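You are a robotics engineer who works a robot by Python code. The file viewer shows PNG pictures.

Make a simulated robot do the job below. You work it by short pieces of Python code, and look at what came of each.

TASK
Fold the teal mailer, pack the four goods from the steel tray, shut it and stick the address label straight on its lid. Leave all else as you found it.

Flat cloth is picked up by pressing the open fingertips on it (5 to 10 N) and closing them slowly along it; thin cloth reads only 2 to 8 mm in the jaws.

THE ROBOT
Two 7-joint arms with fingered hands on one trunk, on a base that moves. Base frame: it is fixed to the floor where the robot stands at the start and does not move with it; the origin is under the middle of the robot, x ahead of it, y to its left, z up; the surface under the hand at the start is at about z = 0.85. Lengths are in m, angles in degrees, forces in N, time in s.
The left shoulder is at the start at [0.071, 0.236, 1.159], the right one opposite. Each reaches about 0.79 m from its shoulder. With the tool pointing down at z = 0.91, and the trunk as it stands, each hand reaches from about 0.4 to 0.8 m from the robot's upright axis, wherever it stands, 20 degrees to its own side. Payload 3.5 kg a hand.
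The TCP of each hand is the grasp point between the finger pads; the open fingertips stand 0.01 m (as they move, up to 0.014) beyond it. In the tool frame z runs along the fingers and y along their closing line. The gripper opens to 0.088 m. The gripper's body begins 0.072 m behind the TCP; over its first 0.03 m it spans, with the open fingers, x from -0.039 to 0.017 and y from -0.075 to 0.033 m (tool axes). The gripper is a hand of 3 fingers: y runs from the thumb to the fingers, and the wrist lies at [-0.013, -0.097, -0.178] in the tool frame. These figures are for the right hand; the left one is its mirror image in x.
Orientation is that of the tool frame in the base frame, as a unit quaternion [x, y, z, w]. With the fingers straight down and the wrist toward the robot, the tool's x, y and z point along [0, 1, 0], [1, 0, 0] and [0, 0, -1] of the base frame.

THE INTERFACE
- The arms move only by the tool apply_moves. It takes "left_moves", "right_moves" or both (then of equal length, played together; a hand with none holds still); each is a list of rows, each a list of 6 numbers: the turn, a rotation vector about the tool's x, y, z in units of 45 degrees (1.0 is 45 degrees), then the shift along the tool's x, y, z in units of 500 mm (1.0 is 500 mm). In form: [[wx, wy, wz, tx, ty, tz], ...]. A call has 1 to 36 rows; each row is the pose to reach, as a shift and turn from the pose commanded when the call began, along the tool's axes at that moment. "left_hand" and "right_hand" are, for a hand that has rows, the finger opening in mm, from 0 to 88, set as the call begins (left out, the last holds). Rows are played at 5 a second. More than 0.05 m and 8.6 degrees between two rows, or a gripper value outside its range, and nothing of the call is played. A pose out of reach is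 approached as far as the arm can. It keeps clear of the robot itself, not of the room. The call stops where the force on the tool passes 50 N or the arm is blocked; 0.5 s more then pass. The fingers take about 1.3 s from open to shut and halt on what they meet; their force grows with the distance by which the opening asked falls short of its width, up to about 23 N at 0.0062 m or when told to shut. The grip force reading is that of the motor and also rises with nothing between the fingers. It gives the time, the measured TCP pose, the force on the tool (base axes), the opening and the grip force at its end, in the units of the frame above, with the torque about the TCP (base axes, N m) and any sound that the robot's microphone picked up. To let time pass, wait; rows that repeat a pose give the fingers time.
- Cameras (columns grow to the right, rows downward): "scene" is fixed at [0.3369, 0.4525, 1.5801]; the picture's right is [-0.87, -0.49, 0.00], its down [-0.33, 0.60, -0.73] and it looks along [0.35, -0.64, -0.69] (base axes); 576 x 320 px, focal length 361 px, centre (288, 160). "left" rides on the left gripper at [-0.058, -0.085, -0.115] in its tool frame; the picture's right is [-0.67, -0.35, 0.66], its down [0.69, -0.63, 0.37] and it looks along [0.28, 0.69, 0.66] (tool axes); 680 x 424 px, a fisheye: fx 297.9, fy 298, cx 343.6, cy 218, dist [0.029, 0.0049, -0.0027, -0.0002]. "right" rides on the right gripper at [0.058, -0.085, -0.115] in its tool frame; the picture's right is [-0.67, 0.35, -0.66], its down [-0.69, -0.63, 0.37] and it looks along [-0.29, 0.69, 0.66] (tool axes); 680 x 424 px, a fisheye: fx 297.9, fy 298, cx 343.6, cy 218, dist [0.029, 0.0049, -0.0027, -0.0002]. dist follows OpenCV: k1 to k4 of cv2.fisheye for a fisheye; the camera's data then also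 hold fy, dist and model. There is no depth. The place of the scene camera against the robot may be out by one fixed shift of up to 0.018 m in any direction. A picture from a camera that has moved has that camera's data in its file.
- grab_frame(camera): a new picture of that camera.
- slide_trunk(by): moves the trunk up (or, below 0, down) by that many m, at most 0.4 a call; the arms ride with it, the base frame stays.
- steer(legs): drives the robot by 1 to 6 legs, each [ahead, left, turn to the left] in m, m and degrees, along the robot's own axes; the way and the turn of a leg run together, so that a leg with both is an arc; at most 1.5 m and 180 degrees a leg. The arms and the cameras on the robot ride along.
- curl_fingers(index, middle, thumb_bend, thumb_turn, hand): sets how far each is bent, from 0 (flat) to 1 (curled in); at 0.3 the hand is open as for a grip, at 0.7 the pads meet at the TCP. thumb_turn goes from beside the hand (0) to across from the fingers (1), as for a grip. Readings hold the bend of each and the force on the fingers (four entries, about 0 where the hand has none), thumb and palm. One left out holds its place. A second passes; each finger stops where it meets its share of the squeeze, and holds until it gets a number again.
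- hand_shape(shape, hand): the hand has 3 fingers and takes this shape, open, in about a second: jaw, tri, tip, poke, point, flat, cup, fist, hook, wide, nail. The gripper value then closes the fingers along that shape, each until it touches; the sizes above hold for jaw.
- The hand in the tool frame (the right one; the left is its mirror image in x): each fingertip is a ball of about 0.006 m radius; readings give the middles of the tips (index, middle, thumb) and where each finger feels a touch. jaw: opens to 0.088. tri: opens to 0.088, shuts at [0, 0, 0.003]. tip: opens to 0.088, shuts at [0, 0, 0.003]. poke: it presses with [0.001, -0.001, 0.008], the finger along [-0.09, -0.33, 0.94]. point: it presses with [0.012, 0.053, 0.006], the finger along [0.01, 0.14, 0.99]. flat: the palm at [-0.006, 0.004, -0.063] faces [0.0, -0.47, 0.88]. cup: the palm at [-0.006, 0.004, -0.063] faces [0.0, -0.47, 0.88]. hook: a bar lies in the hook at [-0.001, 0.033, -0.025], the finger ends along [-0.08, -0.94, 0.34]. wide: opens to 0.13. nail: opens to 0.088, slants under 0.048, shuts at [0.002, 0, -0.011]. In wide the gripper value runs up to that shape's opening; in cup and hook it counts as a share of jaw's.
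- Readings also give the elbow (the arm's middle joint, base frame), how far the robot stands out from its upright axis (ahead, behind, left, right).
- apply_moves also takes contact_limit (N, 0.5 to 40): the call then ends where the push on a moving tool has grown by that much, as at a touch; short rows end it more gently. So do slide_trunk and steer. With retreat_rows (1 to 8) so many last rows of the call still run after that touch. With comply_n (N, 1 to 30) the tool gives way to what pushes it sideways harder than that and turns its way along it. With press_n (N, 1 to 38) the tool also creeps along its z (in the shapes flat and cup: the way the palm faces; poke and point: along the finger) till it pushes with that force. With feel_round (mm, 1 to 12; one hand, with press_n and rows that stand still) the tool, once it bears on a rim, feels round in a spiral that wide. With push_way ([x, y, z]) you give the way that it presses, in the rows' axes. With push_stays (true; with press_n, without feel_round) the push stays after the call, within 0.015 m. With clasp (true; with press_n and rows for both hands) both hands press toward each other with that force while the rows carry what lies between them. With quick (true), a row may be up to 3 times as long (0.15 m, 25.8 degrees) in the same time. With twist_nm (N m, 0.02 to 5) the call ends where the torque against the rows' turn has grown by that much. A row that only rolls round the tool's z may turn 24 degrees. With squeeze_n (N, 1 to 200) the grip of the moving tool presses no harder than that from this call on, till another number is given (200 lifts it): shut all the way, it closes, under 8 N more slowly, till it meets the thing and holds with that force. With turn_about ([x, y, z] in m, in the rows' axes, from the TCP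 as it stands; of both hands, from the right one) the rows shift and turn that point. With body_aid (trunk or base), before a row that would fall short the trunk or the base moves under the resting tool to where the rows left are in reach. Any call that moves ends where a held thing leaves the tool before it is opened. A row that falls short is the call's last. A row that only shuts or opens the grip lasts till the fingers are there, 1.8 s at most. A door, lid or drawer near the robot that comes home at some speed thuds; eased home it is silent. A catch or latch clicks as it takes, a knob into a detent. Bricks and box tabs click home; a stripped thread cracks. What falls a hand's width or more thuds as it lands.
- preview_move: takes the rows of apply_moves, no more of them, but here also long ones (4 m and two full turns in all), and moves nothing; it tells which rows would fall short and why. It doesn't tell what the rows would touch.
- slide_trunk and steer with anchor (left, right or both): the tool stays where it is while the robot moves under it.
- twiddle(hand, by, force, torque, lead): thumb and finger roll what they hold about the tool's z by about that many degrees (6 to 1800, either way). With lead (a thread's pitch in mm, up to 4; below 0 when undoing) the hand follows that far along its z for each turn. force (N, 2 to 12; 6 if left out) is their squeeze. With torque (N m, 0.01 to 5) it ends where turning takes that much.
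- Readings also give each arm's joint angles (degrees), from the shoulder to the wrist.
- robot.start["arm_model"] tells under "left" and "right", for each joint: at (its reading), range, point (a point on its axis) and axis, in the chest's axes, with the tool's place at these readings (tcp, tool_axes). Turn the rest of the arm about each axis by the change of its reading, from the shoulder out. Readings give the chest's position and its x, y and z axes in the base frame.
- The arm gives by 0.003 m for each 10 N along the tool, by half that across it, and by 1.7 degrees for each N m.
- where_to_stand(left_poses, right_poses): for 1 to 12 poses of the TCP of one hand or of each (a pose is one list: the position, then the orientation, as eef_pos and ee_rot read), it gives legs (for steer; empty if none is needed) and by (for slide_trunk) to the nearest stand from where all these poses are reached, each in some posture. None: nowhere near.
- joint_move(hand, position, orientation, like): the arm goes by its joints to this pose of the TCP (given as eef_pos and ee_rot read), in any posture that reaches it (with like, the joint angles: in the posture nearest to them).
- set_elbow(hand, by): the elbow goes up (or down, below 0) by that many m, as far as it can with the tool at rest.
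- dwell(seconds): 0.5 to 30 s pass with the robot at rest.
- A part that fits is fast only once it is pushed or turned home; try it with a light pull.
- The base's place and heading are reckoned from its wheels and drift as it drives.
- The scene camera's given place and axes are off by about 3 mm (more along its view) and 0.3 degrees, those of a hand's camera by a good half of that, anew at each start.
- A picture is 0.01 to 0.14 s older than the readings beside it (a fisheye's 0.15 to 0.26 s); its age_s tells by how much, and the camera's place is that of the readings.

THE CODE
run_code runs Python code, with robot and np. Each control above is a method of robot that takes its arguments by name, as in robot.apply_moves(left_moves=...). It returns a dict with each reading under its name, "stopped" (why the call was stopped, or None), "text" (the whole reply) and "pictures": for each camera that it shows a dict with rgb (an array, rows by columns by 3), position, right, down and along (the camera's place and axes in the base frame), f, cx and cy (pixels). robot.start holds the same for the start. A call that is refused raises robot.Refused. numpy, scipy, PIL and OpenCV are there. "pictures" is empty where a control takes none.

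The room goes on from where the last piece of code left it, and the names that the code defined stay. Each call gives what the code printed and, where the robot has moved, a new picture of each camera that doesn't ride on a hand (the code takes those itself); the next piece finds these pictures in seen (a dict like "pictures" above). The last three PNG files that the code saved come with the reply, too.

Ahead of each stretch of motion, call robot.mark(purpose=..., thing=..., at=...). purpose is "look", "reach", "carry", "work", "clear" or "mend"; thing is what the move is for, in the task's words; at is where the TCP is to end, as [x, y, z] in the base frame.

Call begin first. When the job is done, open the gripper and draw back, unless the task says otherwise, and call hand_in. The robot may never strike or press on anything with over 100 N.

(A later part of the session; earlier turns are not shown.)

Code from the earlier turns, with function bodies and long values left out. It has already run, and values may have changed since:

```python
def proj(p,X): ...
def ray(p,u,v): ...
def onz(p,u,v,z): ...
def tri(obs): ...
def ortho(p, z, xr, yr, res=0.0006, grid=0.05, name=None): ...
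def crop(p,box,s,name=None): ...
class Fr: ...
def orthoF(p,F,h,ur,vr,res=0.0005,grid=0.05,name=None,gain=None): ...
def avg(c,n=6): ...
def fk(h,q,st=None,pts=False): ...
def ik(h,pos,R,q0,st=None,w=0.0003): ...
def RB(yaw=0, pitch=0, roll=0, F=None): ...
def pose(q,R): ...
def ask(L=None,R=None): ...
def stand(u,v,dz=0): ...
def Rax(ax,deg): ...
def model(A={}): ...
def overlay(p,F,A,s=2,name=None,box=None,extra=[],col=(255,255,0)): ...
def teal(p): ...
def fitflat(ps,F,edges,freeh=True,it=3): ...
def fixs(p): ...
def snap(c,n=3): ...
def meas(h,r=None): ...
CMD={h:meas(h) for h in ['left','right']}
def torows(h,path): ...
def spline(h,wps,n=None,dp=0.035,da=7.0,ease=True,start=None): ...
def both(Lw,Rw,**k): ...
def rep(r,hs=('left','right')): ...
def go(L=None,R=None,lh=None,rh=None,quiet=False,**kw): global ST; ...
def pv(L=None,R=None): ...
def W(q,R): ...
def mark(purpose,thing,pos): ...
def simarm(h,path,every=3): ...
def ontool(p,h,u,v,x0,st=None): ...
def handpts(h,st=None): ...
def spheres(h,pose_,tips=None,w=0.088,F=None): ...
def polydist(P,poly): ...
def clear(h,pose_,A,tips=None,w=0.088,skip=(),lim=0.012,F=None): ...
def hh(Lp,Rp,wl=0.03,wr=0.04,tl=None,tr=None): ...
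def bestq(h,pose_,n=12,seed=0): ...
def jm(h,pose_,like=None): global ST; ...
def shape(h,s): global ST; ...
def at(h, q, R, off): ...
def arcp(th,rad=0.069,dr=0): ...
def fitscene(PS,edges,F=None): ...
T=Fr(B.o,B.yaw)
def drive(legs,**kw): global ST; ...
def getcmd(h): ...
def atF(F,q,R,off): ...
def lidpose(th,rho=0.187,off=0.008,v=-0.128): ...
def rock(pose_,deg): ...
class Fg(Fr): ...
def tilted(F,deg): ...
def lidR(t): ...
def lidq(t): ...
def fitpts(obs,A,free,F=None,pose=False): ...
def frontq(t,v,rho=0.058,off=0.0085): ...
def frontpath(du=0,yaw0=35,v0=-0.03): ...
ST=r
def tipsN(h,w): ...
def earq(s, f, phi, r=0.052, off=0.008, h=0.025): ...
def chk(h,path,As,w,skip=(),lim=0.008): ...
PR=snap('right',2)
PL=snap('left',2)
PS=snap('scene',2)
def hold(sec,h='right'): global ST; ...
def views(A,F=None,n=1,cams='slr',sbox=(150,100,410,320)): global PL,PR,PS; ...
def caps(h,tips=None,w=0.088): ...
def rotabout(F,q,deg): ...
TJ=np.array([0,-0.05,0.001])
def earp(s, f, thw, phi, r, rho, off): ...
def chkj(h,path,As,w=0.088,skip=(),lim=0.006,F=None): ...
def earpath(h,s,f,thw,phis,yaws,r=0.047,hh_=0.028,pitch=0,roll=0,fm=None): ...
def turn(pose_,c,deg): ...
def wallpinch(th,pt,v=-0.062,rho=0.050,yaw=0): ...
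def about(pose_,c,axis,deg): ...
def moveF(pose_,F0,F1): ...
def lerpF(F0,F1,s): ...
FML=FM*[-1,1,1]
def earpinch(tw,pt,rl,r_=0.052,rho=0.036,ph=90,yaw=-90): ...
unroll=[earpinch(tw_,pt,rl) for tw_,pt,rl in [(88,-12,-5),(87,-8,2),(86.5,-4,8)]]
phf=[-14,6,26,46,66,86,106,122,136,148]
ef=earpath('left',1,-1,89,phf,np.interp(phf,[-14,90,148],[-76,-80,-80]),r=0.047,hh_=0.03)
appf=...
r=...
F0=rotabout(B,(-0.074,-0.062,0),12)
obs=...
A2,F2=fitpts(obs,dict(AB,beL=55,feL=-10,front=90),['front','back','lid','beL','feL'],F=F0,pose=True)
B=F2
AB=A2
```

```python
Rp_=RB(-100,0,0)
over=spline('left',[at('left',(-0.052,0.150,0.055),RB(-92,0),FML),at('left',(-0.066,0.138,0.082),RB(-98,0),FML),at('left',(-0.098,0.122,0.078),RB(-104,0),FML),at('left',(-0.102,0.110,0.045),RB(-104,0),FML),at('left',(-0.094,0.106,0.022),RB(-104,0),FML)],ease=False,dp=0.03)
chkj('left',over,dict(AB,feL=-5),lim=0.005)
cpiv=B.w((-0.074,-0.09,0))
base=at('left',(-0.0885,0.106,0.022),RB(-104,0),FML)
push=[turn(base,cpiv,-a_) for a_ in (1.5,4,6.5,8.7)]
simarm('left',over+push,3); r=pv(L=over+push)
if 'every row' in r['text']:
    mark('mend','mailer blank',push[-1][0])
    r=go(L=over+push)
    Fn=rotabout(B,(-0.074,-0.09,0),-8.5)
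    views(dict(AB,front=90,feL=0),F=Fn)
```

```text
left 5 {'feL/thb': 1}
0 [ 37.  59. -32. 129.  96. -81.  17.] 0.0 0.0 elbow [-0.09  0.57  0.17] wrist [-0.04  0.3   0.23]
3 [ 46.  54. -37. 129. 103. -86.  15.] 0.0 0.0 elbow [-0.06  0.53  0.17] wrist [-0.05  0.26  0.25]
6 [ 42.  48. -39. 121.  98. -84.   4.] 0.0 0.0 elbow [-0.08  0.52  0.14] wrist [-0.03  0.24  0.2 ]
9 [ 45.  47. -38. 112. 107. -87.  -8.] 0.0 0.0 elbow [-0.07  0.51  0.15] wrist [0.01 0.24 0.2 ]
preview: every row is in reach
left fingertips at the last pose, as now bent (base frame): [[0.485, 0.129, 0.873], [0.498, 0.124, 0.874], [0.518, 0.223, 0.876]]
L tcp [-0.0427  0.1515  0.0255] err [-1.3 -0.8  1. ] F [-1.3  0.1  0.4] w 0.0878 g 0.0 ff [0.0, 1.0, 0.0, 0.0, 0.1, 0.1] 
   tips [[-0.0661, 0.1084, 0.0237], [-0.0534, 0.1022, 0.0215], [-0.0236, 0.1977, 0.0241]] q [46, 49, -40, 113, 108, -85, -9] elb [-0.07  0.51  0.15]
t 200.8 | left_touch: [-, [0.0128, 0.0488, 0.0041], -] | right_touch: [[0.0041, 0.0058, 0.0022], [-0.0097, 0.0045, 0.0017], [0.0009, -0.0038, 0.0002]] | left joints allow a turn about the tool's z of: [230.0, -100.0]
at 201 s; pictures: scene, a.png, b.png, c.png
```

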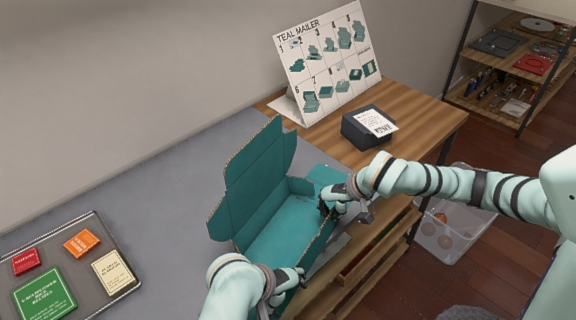

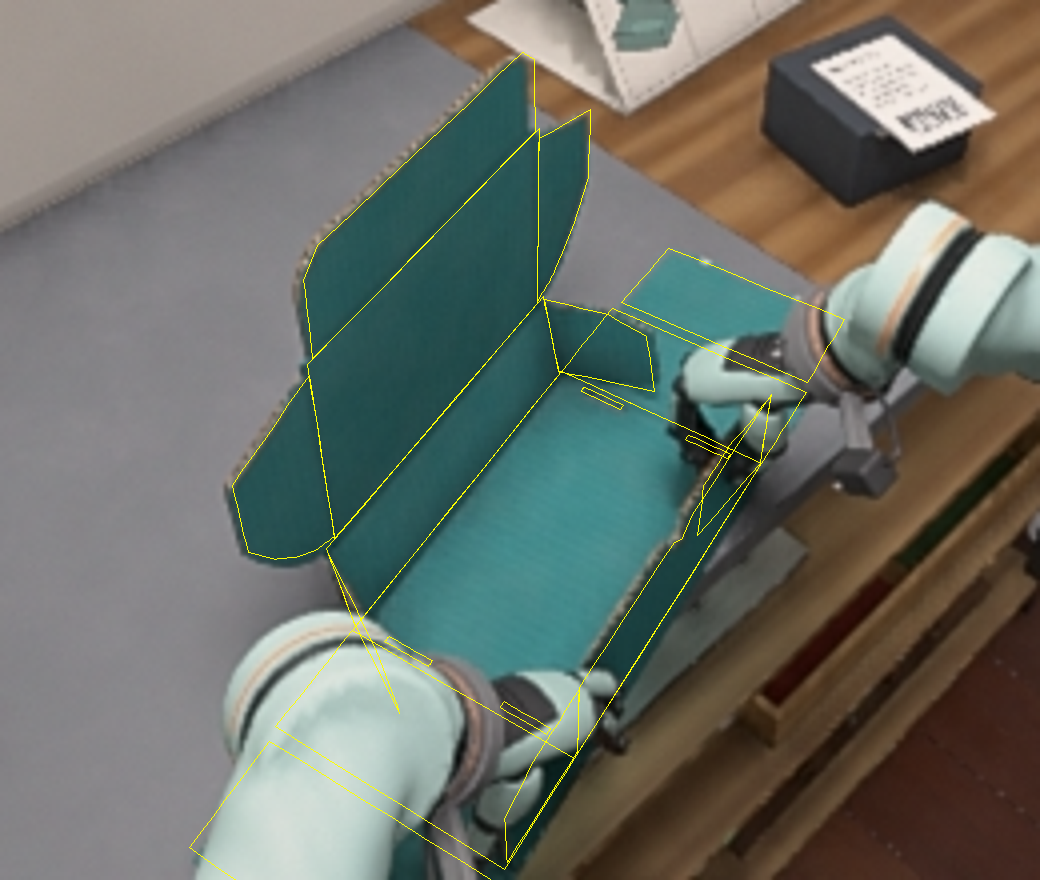

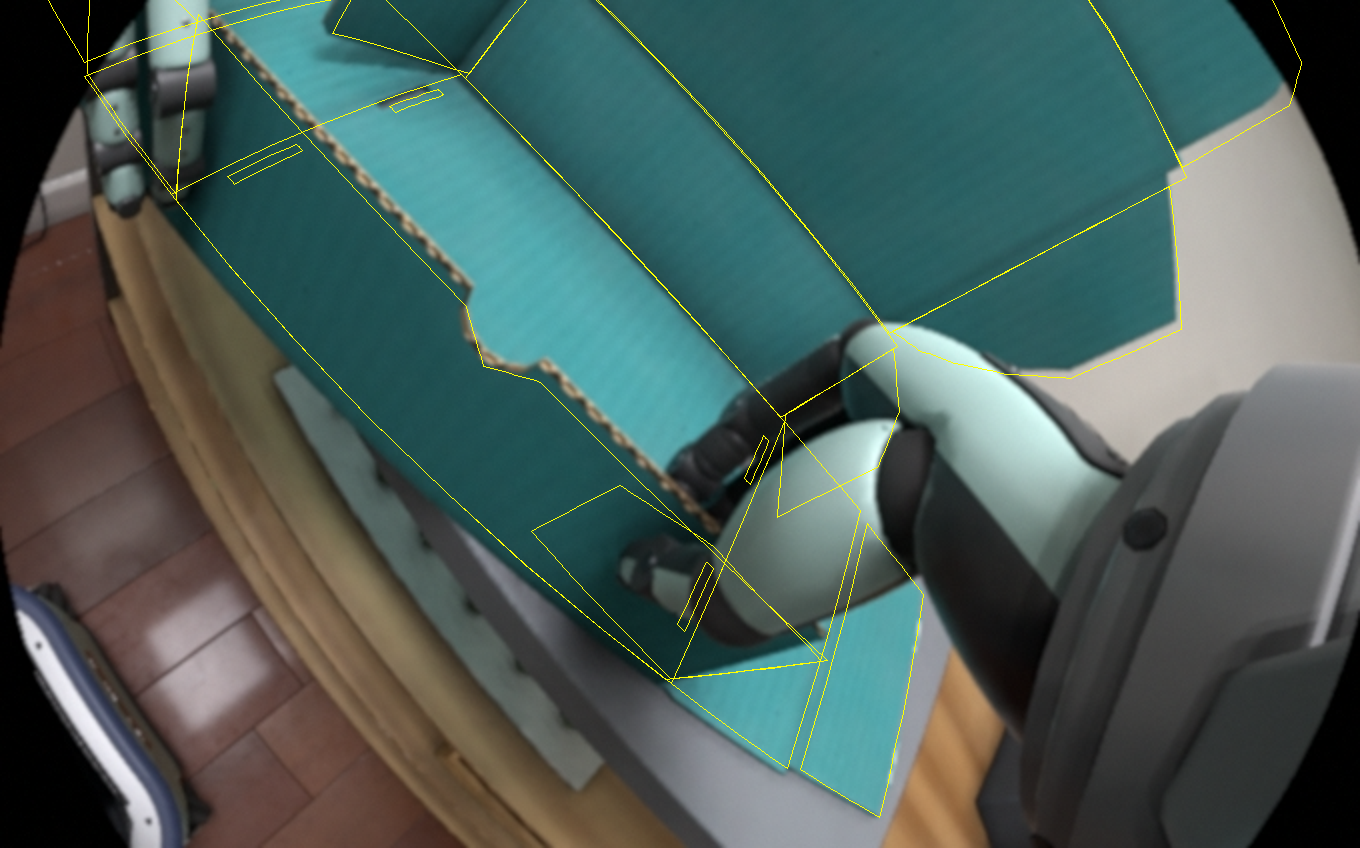

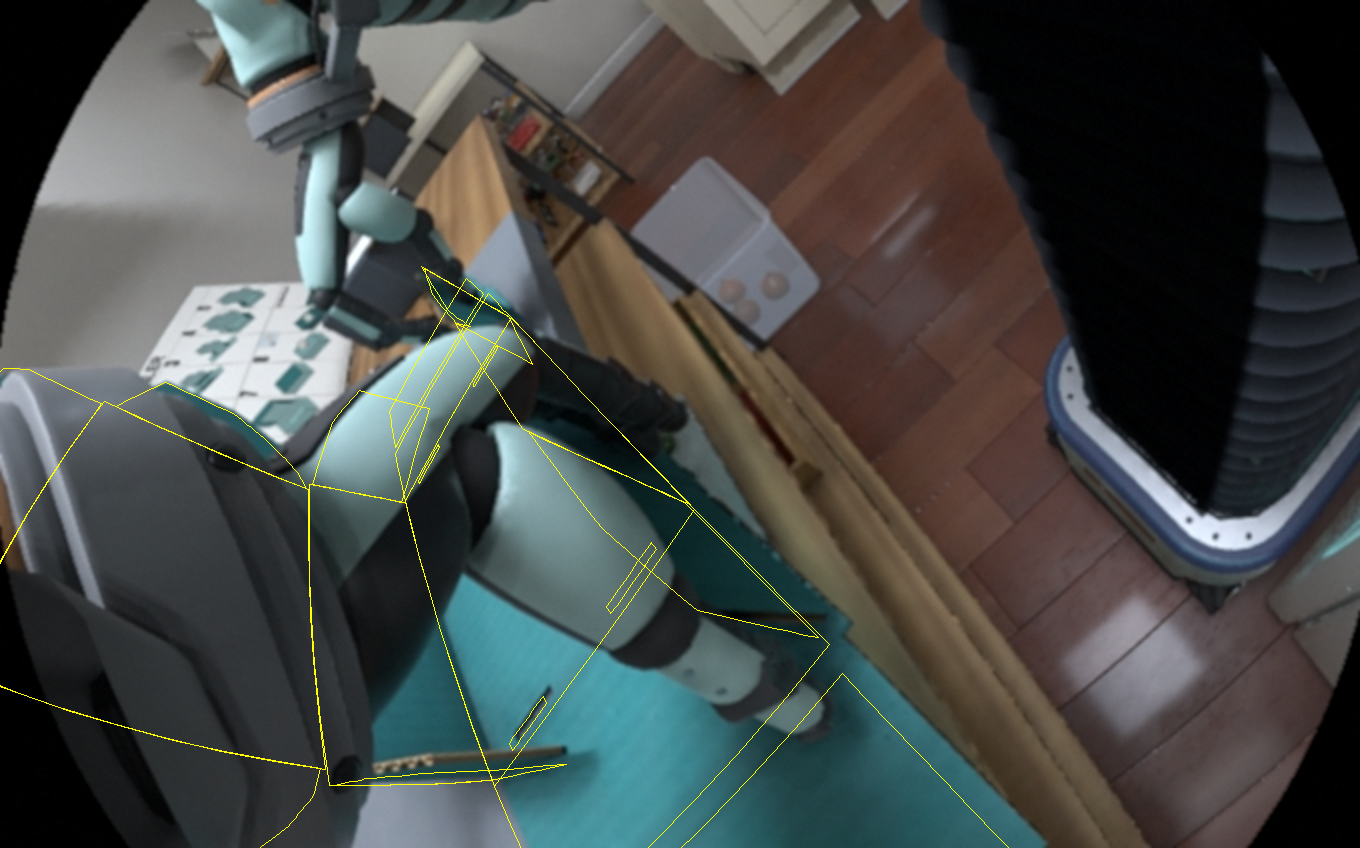

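```python
obs=[(PS,'iR',2,150+668/4,100+250/4),(PS,'back',0,150+557/4,100+371/4),(PS,'back',1,150+541/4,100+298/4),(PS,'flR',5,150+588/4,100+110/4),(PS,'flL',5,150+226/4,100+486/4),(PS,'flL',4,150+243/4,100+552/4),
(PR,'front',4,471/2,285/2),(PR,'front',2,544/2,363/2),(PR,'iR',1,878/2,820/2),(PR,'sR',1,781/2,774/2),(PR,'front',0,666/2,682/2),(PR,'slotL1',0,381/2,105/2),(PR,'flR',5,1176/2,322/2),(PR,'flR',6,1168/2,176/2),(PR,'beL',1,322/2,28/2),
(PL,'sL',1,850/2,634/2),(PL,'feL',1,826/2,620/2),(PL,'slotL1',0,548/2,685/2),(PL,'beL',1,566/2,750/2)]
A2,F2=fitpts(obs,dict(AB,feL=0),['front','back','lid','beL','feL'],F=Fn,pose=True)
B=F2; AB=A2; print(T.l(B.o),B.yaw-T.yaw, 'pinch T',T.l(B.w((-0.074,-0.062,0))),'corner',T.l(B.w((-0.069,0.259,0))))
rep(ST); getcmd('right')
```

```text
{'front': np.float64(96.8), 'back': np.float64(77.5), 'lid': np.float64(12.3), 'beL': np.float64(61.4), 'feL': np.float64(-1.1), 'du': np.float64(-3.3), 'dv': np.float64(1.7), 'dyaw': np.float64(0.4)} res mm [1. 1. 2. 5. 0. 1. 3. 0. 1. 1. 1. 3. 1. 2. 1. 1. 0. 0. 1. 1. 2. 0. 2. 3.
 0. 0. 2. 1. 2. 1. 2. 0. 2. 1. 1. 3. 0. 1.]
[-0.12385471 -0.00825112  0.        ] 14.586745853168383 pinch T [-0.17985509 -0.08688927  0.        ] corner [-0.25585865  0.22502331  0.        ]
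L tcp [-0.0743  0.1523  0.0255] err [-1.2 -1.   1. ] F [-1.3 -0.   0.4] w 0.0878 g 0.0 ff [0.0, 1.0, 0.0, 0.0, 0.1, 0.1] 
   tips [[-0.0914, 0.1064, 0.0237], [-0.078, 0.102, 0.0215], [-0.0619, 0.2007, 0.0241]] q [46, 49, -40, 113, 108, -85, -9] elb [-0.15  0.51  0.15]
R tcp [-0.0664 -0.0648  0.049 ] err [ 0.2 -1.3 -2. ] F [ 0.9 -0.7 10.5] w 0.009 g 22.6 ff [7.6, 12.5, 0.0, 0.1, 21.3, 0.0] 
   tips [[-0.0571, -0.0604, 0.0473], [-0.0589, -0.076, 0.0483], [-0.0735, -0.0644, 0.0477]] q [44, 35, -35, 120, 68, -114, 82] elb [-0.34 -0.27  0.11]
t 200.8 | left_touch: [-, [0.0128, 0.0488, 0.0041], -] | right_touch: [[0.0041, 0.0058, 0.0022], [-0.0097, 0.0045, 0.0017], [0.0009, -0.0038, 0.0002]] | left joints allow a turn about the tool's z of: [230.0, -100.0]
right cmd-meas [ 0.4  1.4 -5.1]
at 201 s; pictures: scene
```

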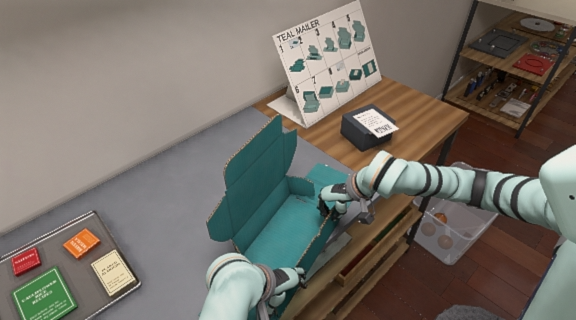

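```python
hinge=B.w((-0.074,0,-0.001))
rr=[about(CMD['right'],hinge,B.R[:,1],-a_) for a_ in (4,8,8)]
rr=[(p_[0],CMD['right'][1]) for p_ in rr]
mark('work','mailer front wall',rr[-1][0])
r=go(R=rr,press_n=12,push_stays=True)
AB['front']=89
phf=[4,24,45,66,86,106,122,136,147]
ef=earpath('left',1,-1,89,phf,np.interp(phf,[0,90,148],[-92,-84,-80]),r=0.046,hh_=0.03)
ef=[at('left',(-0.094,0.128,0.025),RB(-104,0),FML),at('left',(-0.094,0.152,0.028),RB(-98,0),FML)]+ef
ef=spline('left',ef[:1],ease=False)+ef[1:]
simarm('left',ef,3); r=pv(L=ef)
if 'every row' in r['text']:
    mark('work','mailer front left ear',ef[-1][0])
    r=go(L=ef)
    views(dict(AB,feL=147))
```

```text
R tcp [-0.0704 -0.0637  0.049 ] err [0. 0. 0.] F [ 1.  -1.2 12.8] w 0.0093 g 23.1 ff [8.8, 13.3, 0.1, 0.0, 20.6, 0.1] 
   tips [[-0.0621, -0.0598, 0.047], [-0.0636, -0.0739, 0.0465], [-0.0782, -0.0629, 0.0474]] q [44, 36, -35, 122, 68, -115, 83] elb [-0.34 -0.27  0.11]
t 201.6 | left_touch: [-, [0.0154, 0.0441, -0.0429], -] | right_touch: [[0.0049, 0.0054, 0.0018], [-0.0088, 0.0032, 0.0027], [0.0013, -0.0039, 0.0009]] | right joints allow a turn about the tool's z of: [30.0, -160.0]
0 [ 43.  52. -38. 116. 108. -84.  -8.] 0.0 0.0 elbow [-0.16  0.53  0.16] wrist [-0.05  0.27  0.21]
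3 [ 37.  58. -33. 121. 102. -79.   1.] 0.0 0.0 elbow [-0.18  0.56  0.16] wrist [-0.06  0.31  0.21]
6 [ 44.  52. -36. 113.  97. -80.   7.] 0.0 0.0 elbow [-0.16  0.53  0.16] wrist [-0.03  0.27  0.21]
9 [ 47.  47. -39. 113.  90. -81.  17.] 0.0 0.0 elbow [-0.14  0.5   0.15] wrist [-0.05  0.24  0.21]
10 [ 47.  46. -40. 114.  88. -81.  19.] 0.0 0.0 elbow [-0.14  0.49  0.15] wrist [-0.05  0.23  0.21]
preview: every row is in reach
left fingertips at the last pose, as now bent (base frame): [[0.531, 0.102, 0.882], [0.546, 0.103, 0.882], [0.522, 0.2, 0.884]]
L tcp [-0.0478  0.1312  0.0325] err [-0.3  0.7  0. ] F [ 1.6  1.6 -0.7] w 0.0877 g 0.1 ff [1.5, 0.0, 0.1, 0.1, 0.0, 0.1] 
   tips [[-0.0443, 0.0814, 0.0304], [-0.0303, 0.0836, 0.0287], [-0.0565, 0.1816, 0.032]] q [47, 46, -40, 115, 88, -81, 19] elb [-0.14  0.49  0.15]
t 204.3 | left_touch: [[-0.013, 0.0361, -0.0317], -, -] | right_touch: [[0.005, 0.0069, 0.0011], [-0.0059, 0.0023, 0.0054], [0.0022, -0.0045, 0.0009]] | left joints allow a turn about the tool's z of: [250.0, -80.0]
at 204 s; pictures: scene, a.png, b.png, c.png
```

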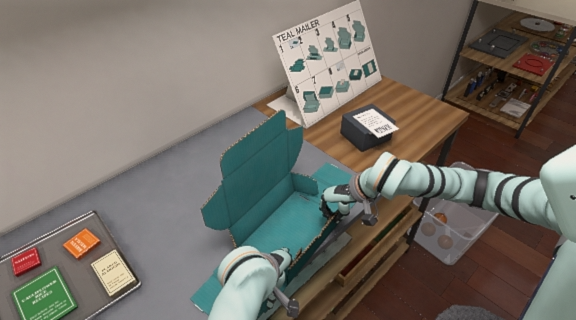

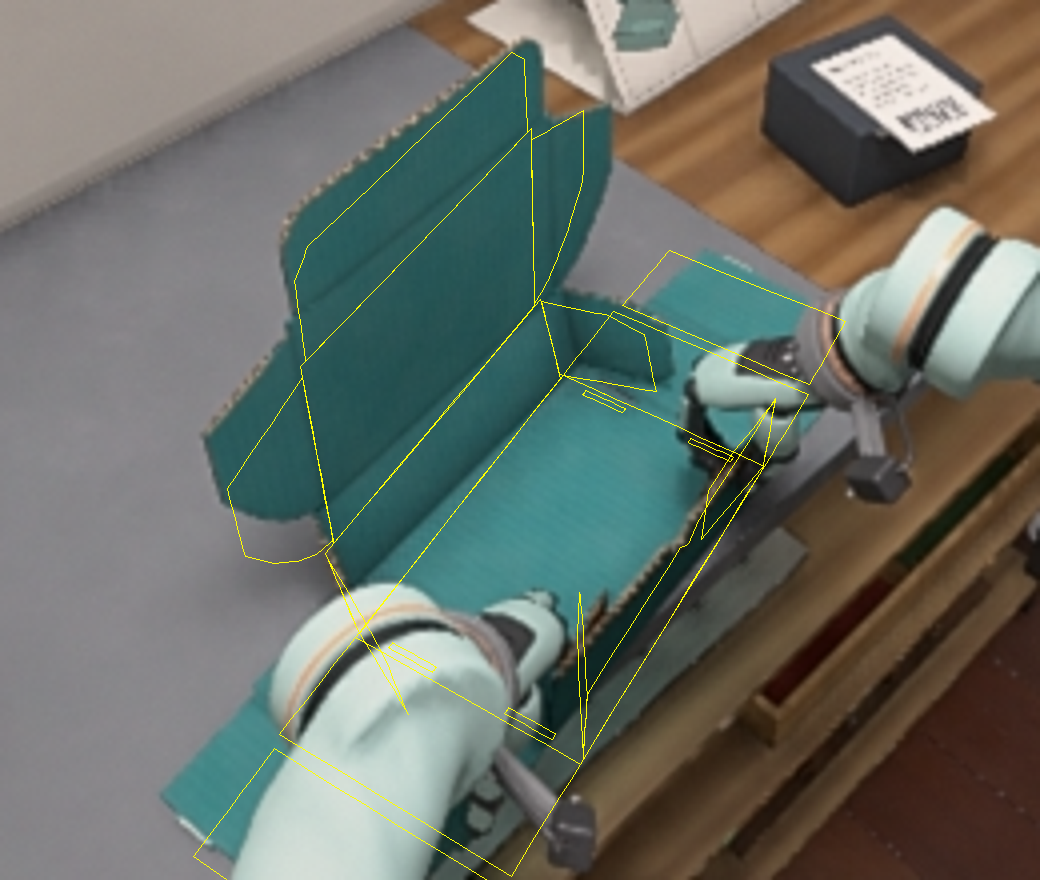

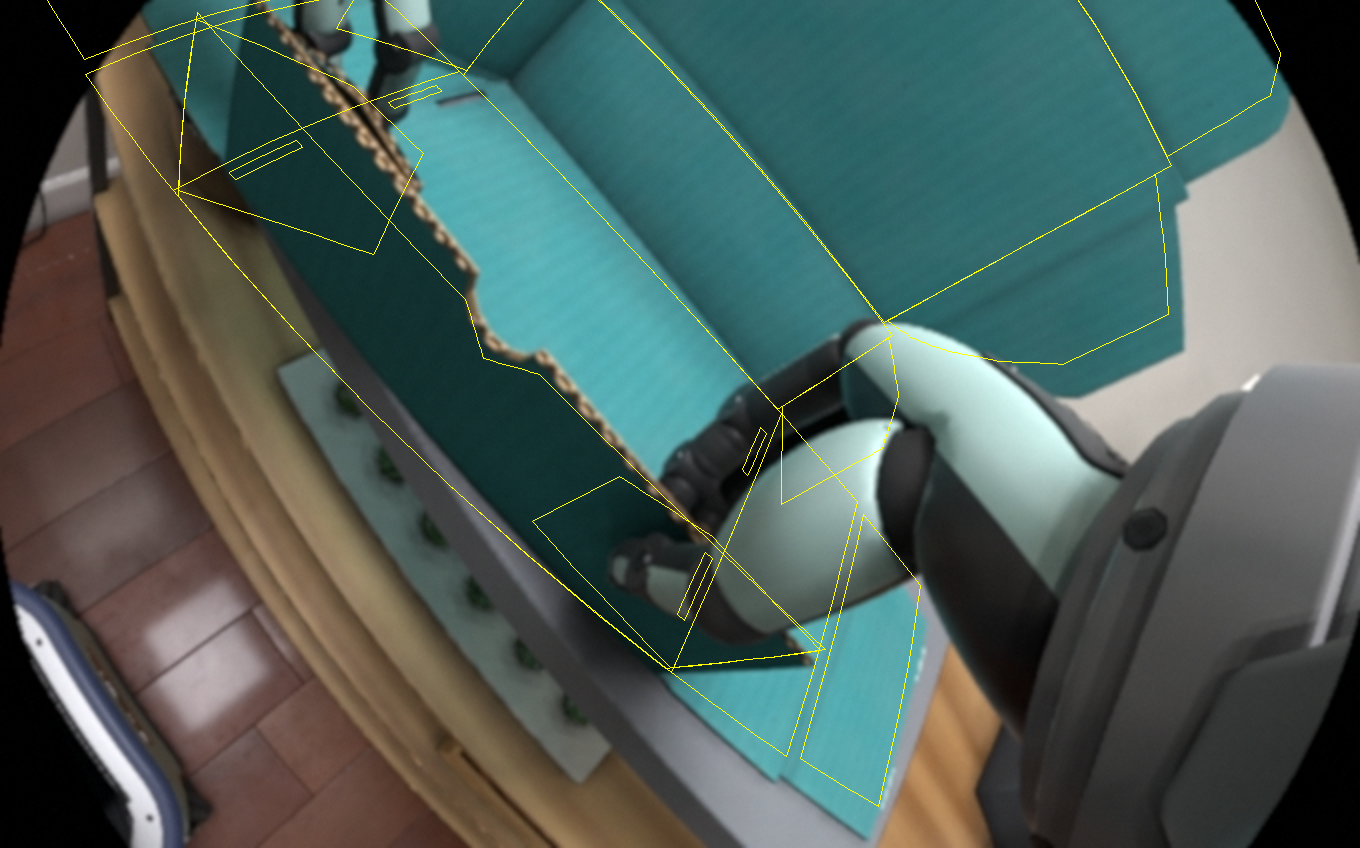

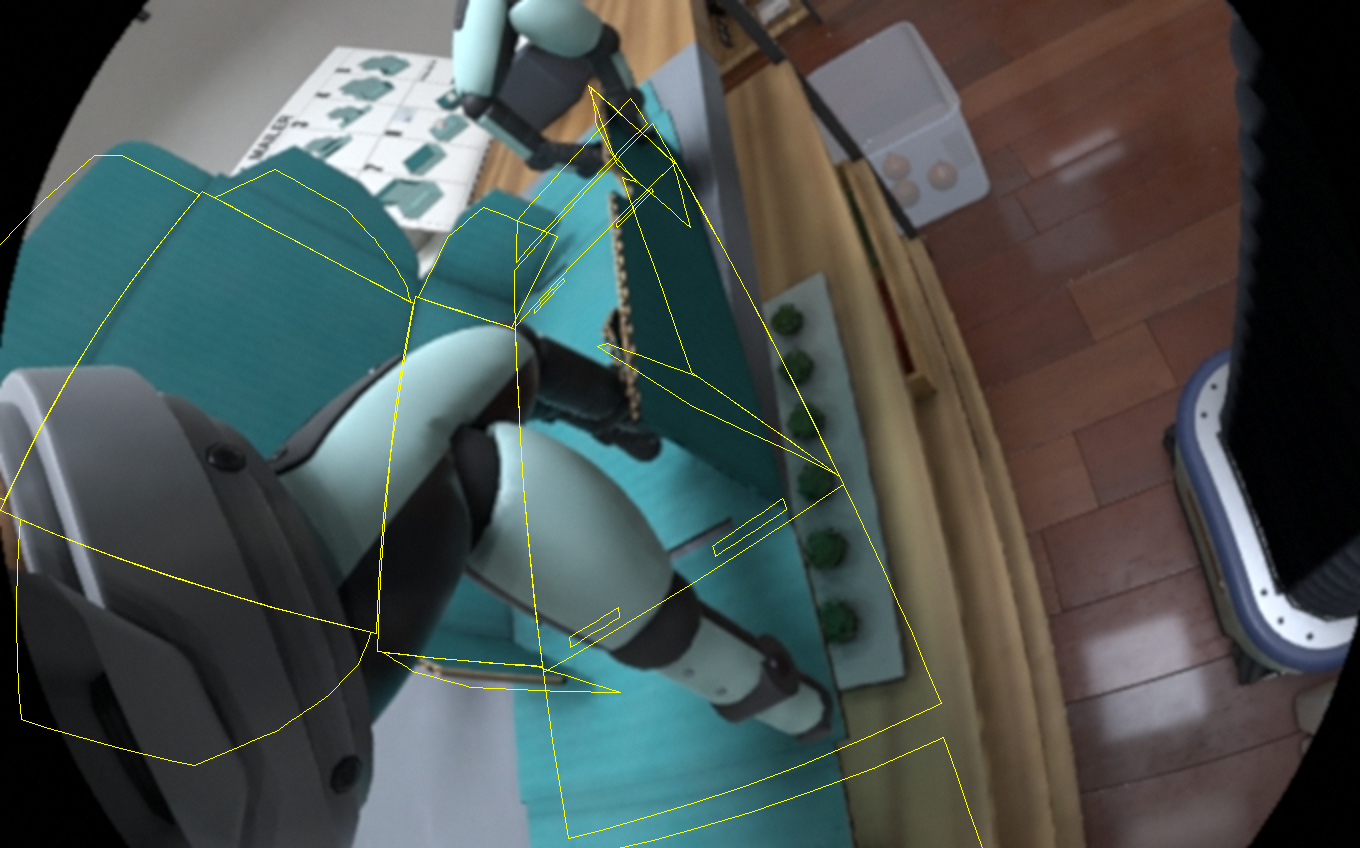

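```python
F0=rotabout(B,(-0.074,-0.07,0),-7)
obs=[(PS,'iR',2,150+702/4,100+252/4),(PS,'back',0,150+575/4,100+366/4),(PS,'back',1,150+565/4,100+288/4),(PS,'flR',5,150+611/4,100+104/4),(PS,'flL',5,150+203/4,100+438/4),(PS,'flL',4,150+222/4,100+503/4),(PS,'iL',2,150+161/4,100+798/4),
(PR,'front',4,477/2,269/2),(PR,'front',2,543/2,353/2),(PR,'iR',1,866/2,839/2),(PR,'sR',1,775/2,782/2),(PR,'front',0,664/2,675/2),(PR,'front',1,808/2,664/2),(PR,'slotL1',0,434/2,103/2),(PR,'flR',5,1185/2,350/2),(PR,'back',3,510/2,80/2),
(PL,'front',6,783/2,498/2),(PL,'slotL0',0,731/2,517/2),(PL,'sL',1,833/2,738/2),(PL,'sL',2,520/2,802/2),(PL,'beL',1,566/2,680/2),(PL,'feL',2,612/2,312/2)]
A2,F2=fitpts(obs,dict(AB,feL=165),['front','back','lid','beL','feL'],F=F0,pose=True)
B=F2; AB=A2; print(T.l(B.o),B.yaw-T.yaw, 'pinch T',T.l(B.w((-0.074,-0.062,0))),'corner',T.l(B.w((-0.069,0.259,0))))
rep(ST); views(AB,cams='lr')
```

```text
{'front': np.float64(86.5), 'back': np.float64(77.1), 'lid': np.float64(11.5), 'beL': np.float64(64.5), 'feL': np.float64(165.5), 'du': np.float64(0.2), 'dv': np.float64(3.0), 'dyaw': np.float64(0.6)} res mm [0. 1. 1. 1. 4. 1. 2. 2. 1. 0. 2. 2. 0. 2. 1. 2. 0. 0. 0. 2. 0. 1. 2. 1.
 2. 0. 4. 4. 0. 1. 0. 4. 1. 6. 0. 4. 3. 3. 1. 4. 1. 0. 0. 0.]
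[-0.11390985 -0.01248799  0.        ] 8.232136318981365 pinch T [-0.17826994 -0.08444476  0.        ] corner [-0.21928355  0.2339636   0.        ]
L tcp [-0.0712  0.1307  0.0325] err [-0.4  0.7  0. ] F [ 1.4  1.8 -0.7] w 0.0877 g 0.1 ff [1.5, 0.0, 0.1, 0.1, 0.0, 0.1] 
   tips [[-0.0623, 0.0817, 0.0304], [-0.0486, 0.0854, 0.0287], [-0.0855, 0.1799, 0.032]] q [47, 46, -40, 115, 88, -81, 19] elb [-0.21  0.48  0.15]
R tcp [-0.0731 -0.0662  0.0484] err [-0.9 -0.7 -0.6] F [-1.3 -2.2 11.1] w 0.0105 g 23.4 ff [7.1, 13.2, 0.0, 0.1, 20.9, 0.1] 
   tips [[-0.0651, -0.0611, 0.0474], [-0.0668, -0.0735, 0.0471], [-0.0827, -0.0659, 0.0453]] q [44, 36, -35, 122, 68, -115, 83] elb [-0.32 -0.3   0.11]
t 204.3 | left_touch: [[-0.013, 0.0361, -0.0317], -, -] | right_touch: [[0.005, 0.0069, 0.0011], [-0.0059, 0.0023, 0.0054], [0.0022, -0.0045, 0.0009]] | left joints allow a turn about the tool's z of: [250.0, -80.0]
at 204 s; pictures: b.png, c.png
```

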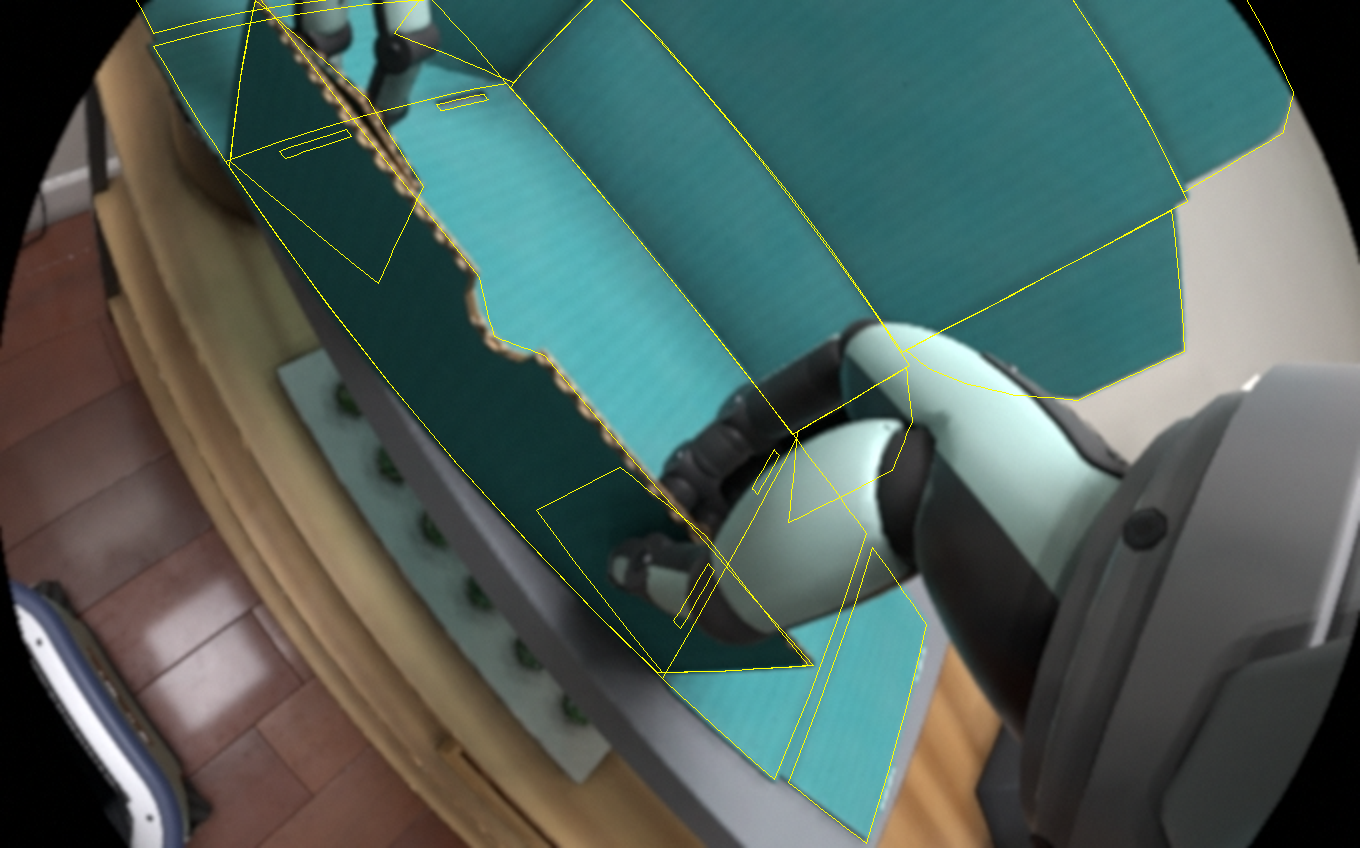

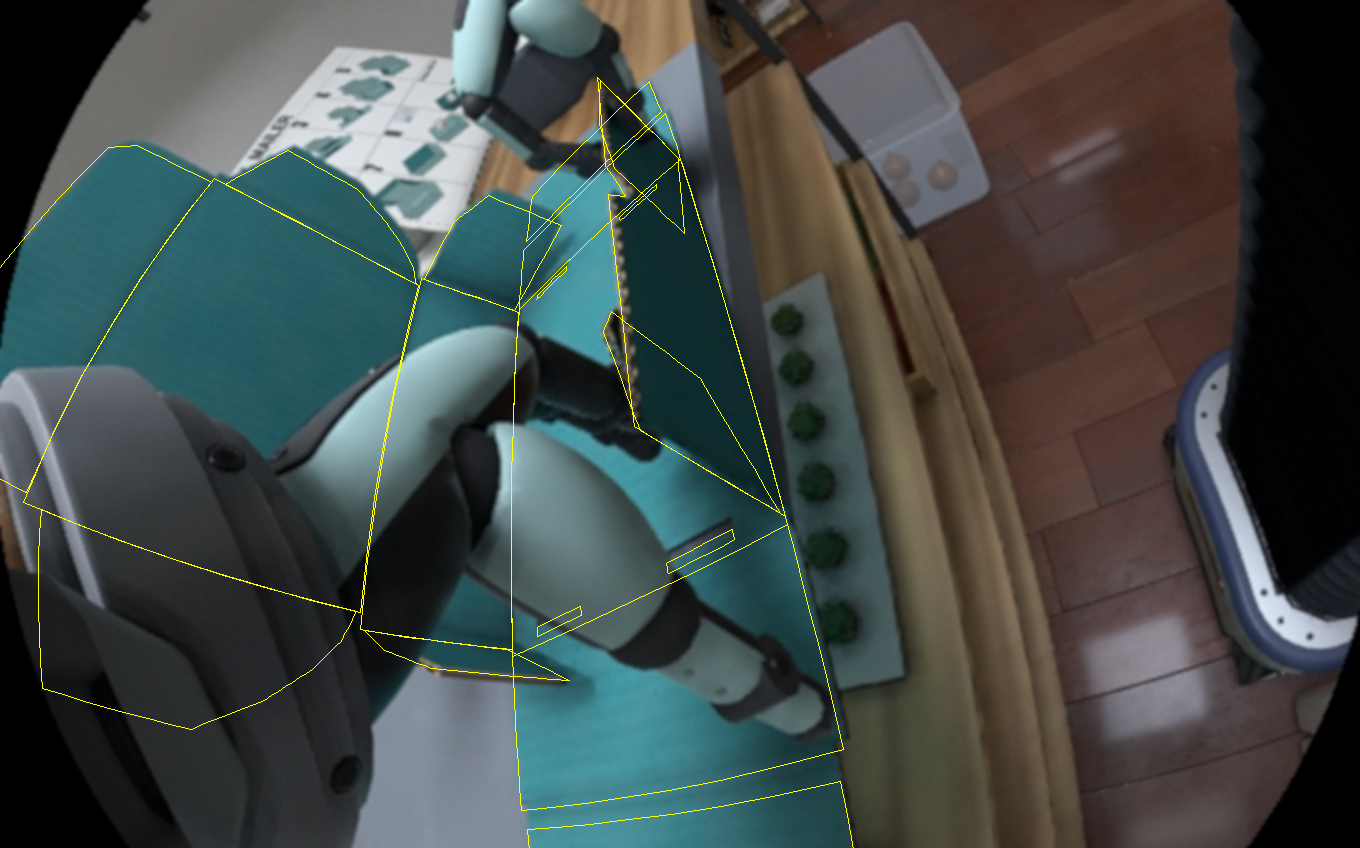

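```python
cpiv=B.w((-0.074,-0.10,0))
base=CMD['left']
lowp=(base[0]+B.R@[-0.005,0,-0.006],base[1])
pull=[turn(lowp,cpiv,a_) for a_ in (0.8,2.6,4.3)]
mark('mend','mailer blank',pull[-1][0])
r=go(L=pull)
Fn=rotabout(B,(-0.074,-0.10,0),4.0)
views(dict(AB,feL=170),F=Fn,cams='sl')
```

```text
L tcp [-0.0923  0.1303  0.0284] err [0.8 1.  1.9] F [ 2.2 -1.1  0.9] w 0.0878 g 0.1 ff [2.3, 0.0, 0.0, 0.0, 0.1, 0.0] 
   tips [[-0.0791, 0.0809, 0.0278], [-0.0663, 0.0867, 0.0248], [-0.11, 0.1774, 0.028]] q [44, 47, -41, 121, 82, -82, 28] elb [-0.21  0.49  0.14]
t 205.4 | left_touch: [[-0.0138, 0.0362, -0.0351], -, -] | right_touch: [[0.0051, 0.0047, 0.0017], [-0.0119, 0.0031, 0.0025], [0.0011, -0.0062, 0.0007]] | left joints allow a turn about the tool's z of: [260.0, -70.0]
at 205 s; pictures: scene, a.png, c.png
```

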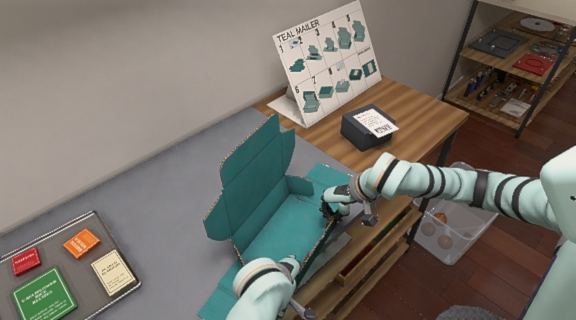

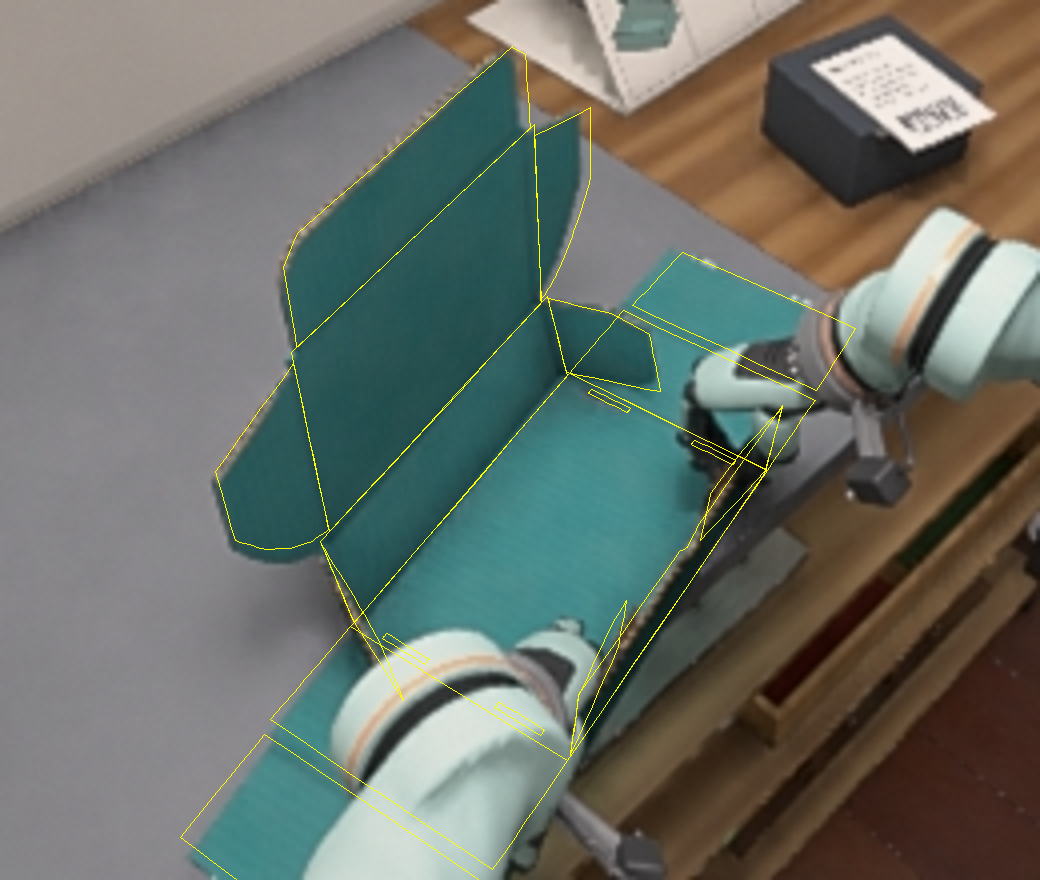

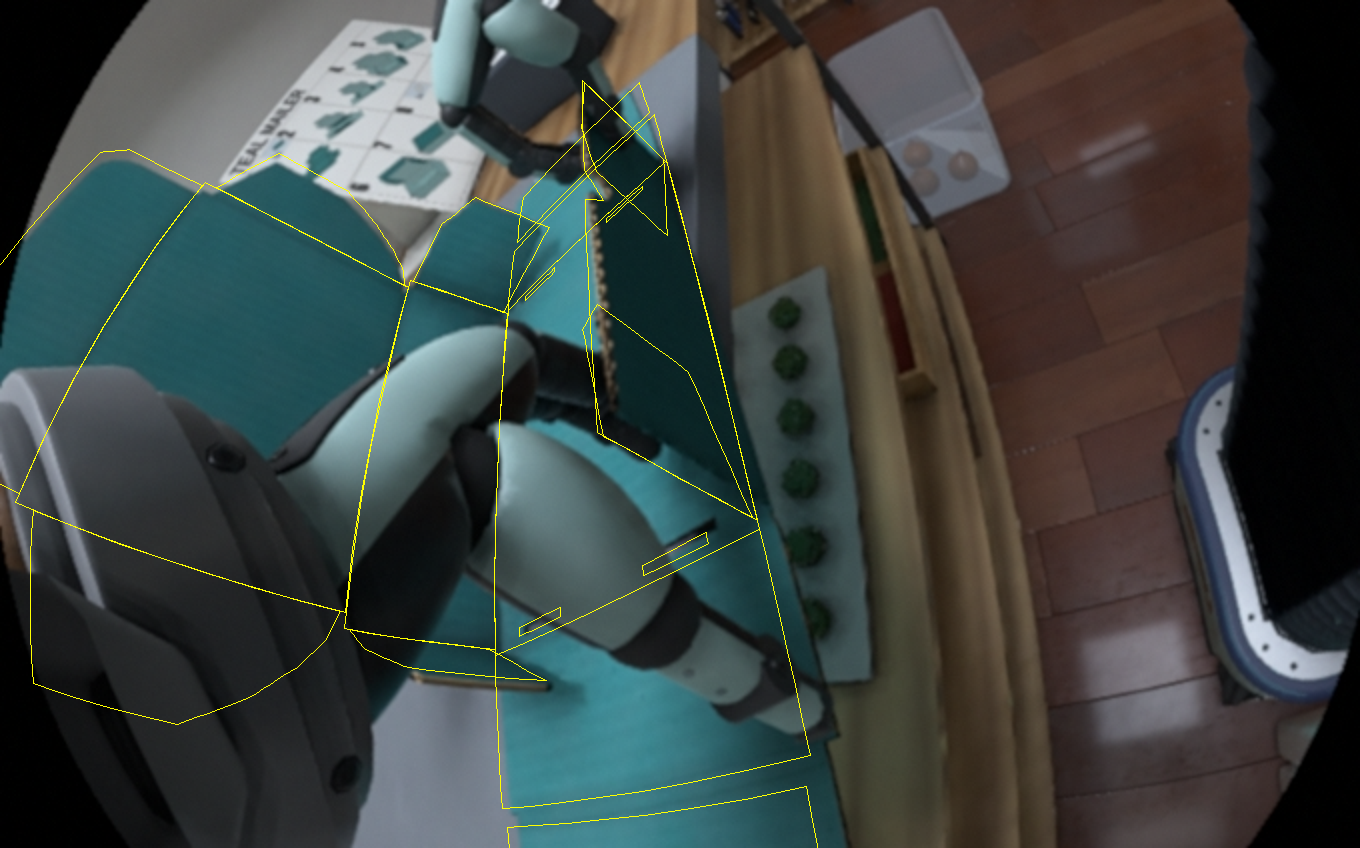

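```python
B=rotabout(B,(-0.074,-0.085,0),5.4)
e1=earpath('left',1,-1,87,[150,128,106],[-82,-82,-80],r=0.046,hh_=0.03)
mid=[at('left',(-0.020,0.135,0.03),RB(-80,0),FML),at('left',(-0.004,0.163,0.03),RB(-80,0),FML),at('left',(0.028,0.170,0.03),RB(-80,0),FML)]
e2=earpath('left',1,1,78,[52,72,92,110,124],[-80,-74,-68,-64,-62],r=0.046,hh_=0.032,roll=4)
pth=e1+mid+e2
print([B.l(p_[0]+p_[1]@FML).round(3).tolist() for p_ in pth])
chkj('left',mid+e2[:1],dict(AB,feL=100,beL=62),lim=0.006)
chkj('left',e2,[dict(AB,feL=100,beL=max(62,p)) for p in [52,72,92,110,124]],lim=0.006,skip=('beL',))
mark('work','mailer back left ear',pth[-1][0])
r=go(L=pth)
views(dict(AB,feL=100,beL=124),cams='srl')
```

```text
[[-0.04, 0.08, 0.03], [-0.031, 0.095, 0.03], [-0.028, 0.111, 0.03], [-0.02, 0.135, 0.03], [-0.004, 0.163, 0.03], [0.028, 0.17, 0.03], [0.052, 0.151, 0.032], [0.04, 0.138, 0.032], [0.033, 0.122, 0.032], [0.033, 0.106, 0.032], [0.037, 0.094, 0.032]]
left 3 {'beL/f0b': 4}
L tcp [0.0127 0.1371 0.0361] err [1.2 0.1 1.7] F [ 0.3  0.2 -0.1] w 0.0875 g 0.0 ff [0.1, 0.4, 0.1, 0.1, 0.0, 0.0] 
   tips [[0.0314, 0.0915, 0.0338], [0.0434, 0.0977, 0.0327], [-0.0115, 0.1823, 0.0349]] q [49, 45, -40, 110, 77, -82, 33] elb [-0.15  0.48  0.15]
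t 208.1 | left_touch: [-, [0.0102, 0.0611, -0.0091], -] | right_touch: [[0.0057, 0.0055, 0.0022], [-0.0114, 0.0027, 0.0026], [0.0002, -0.0056, 0.0003]] | left joints allow a turn about the tool's z of: [260.0, -110.0]
at 208 s; pictures: scene, a.png, b.png, c.png
```

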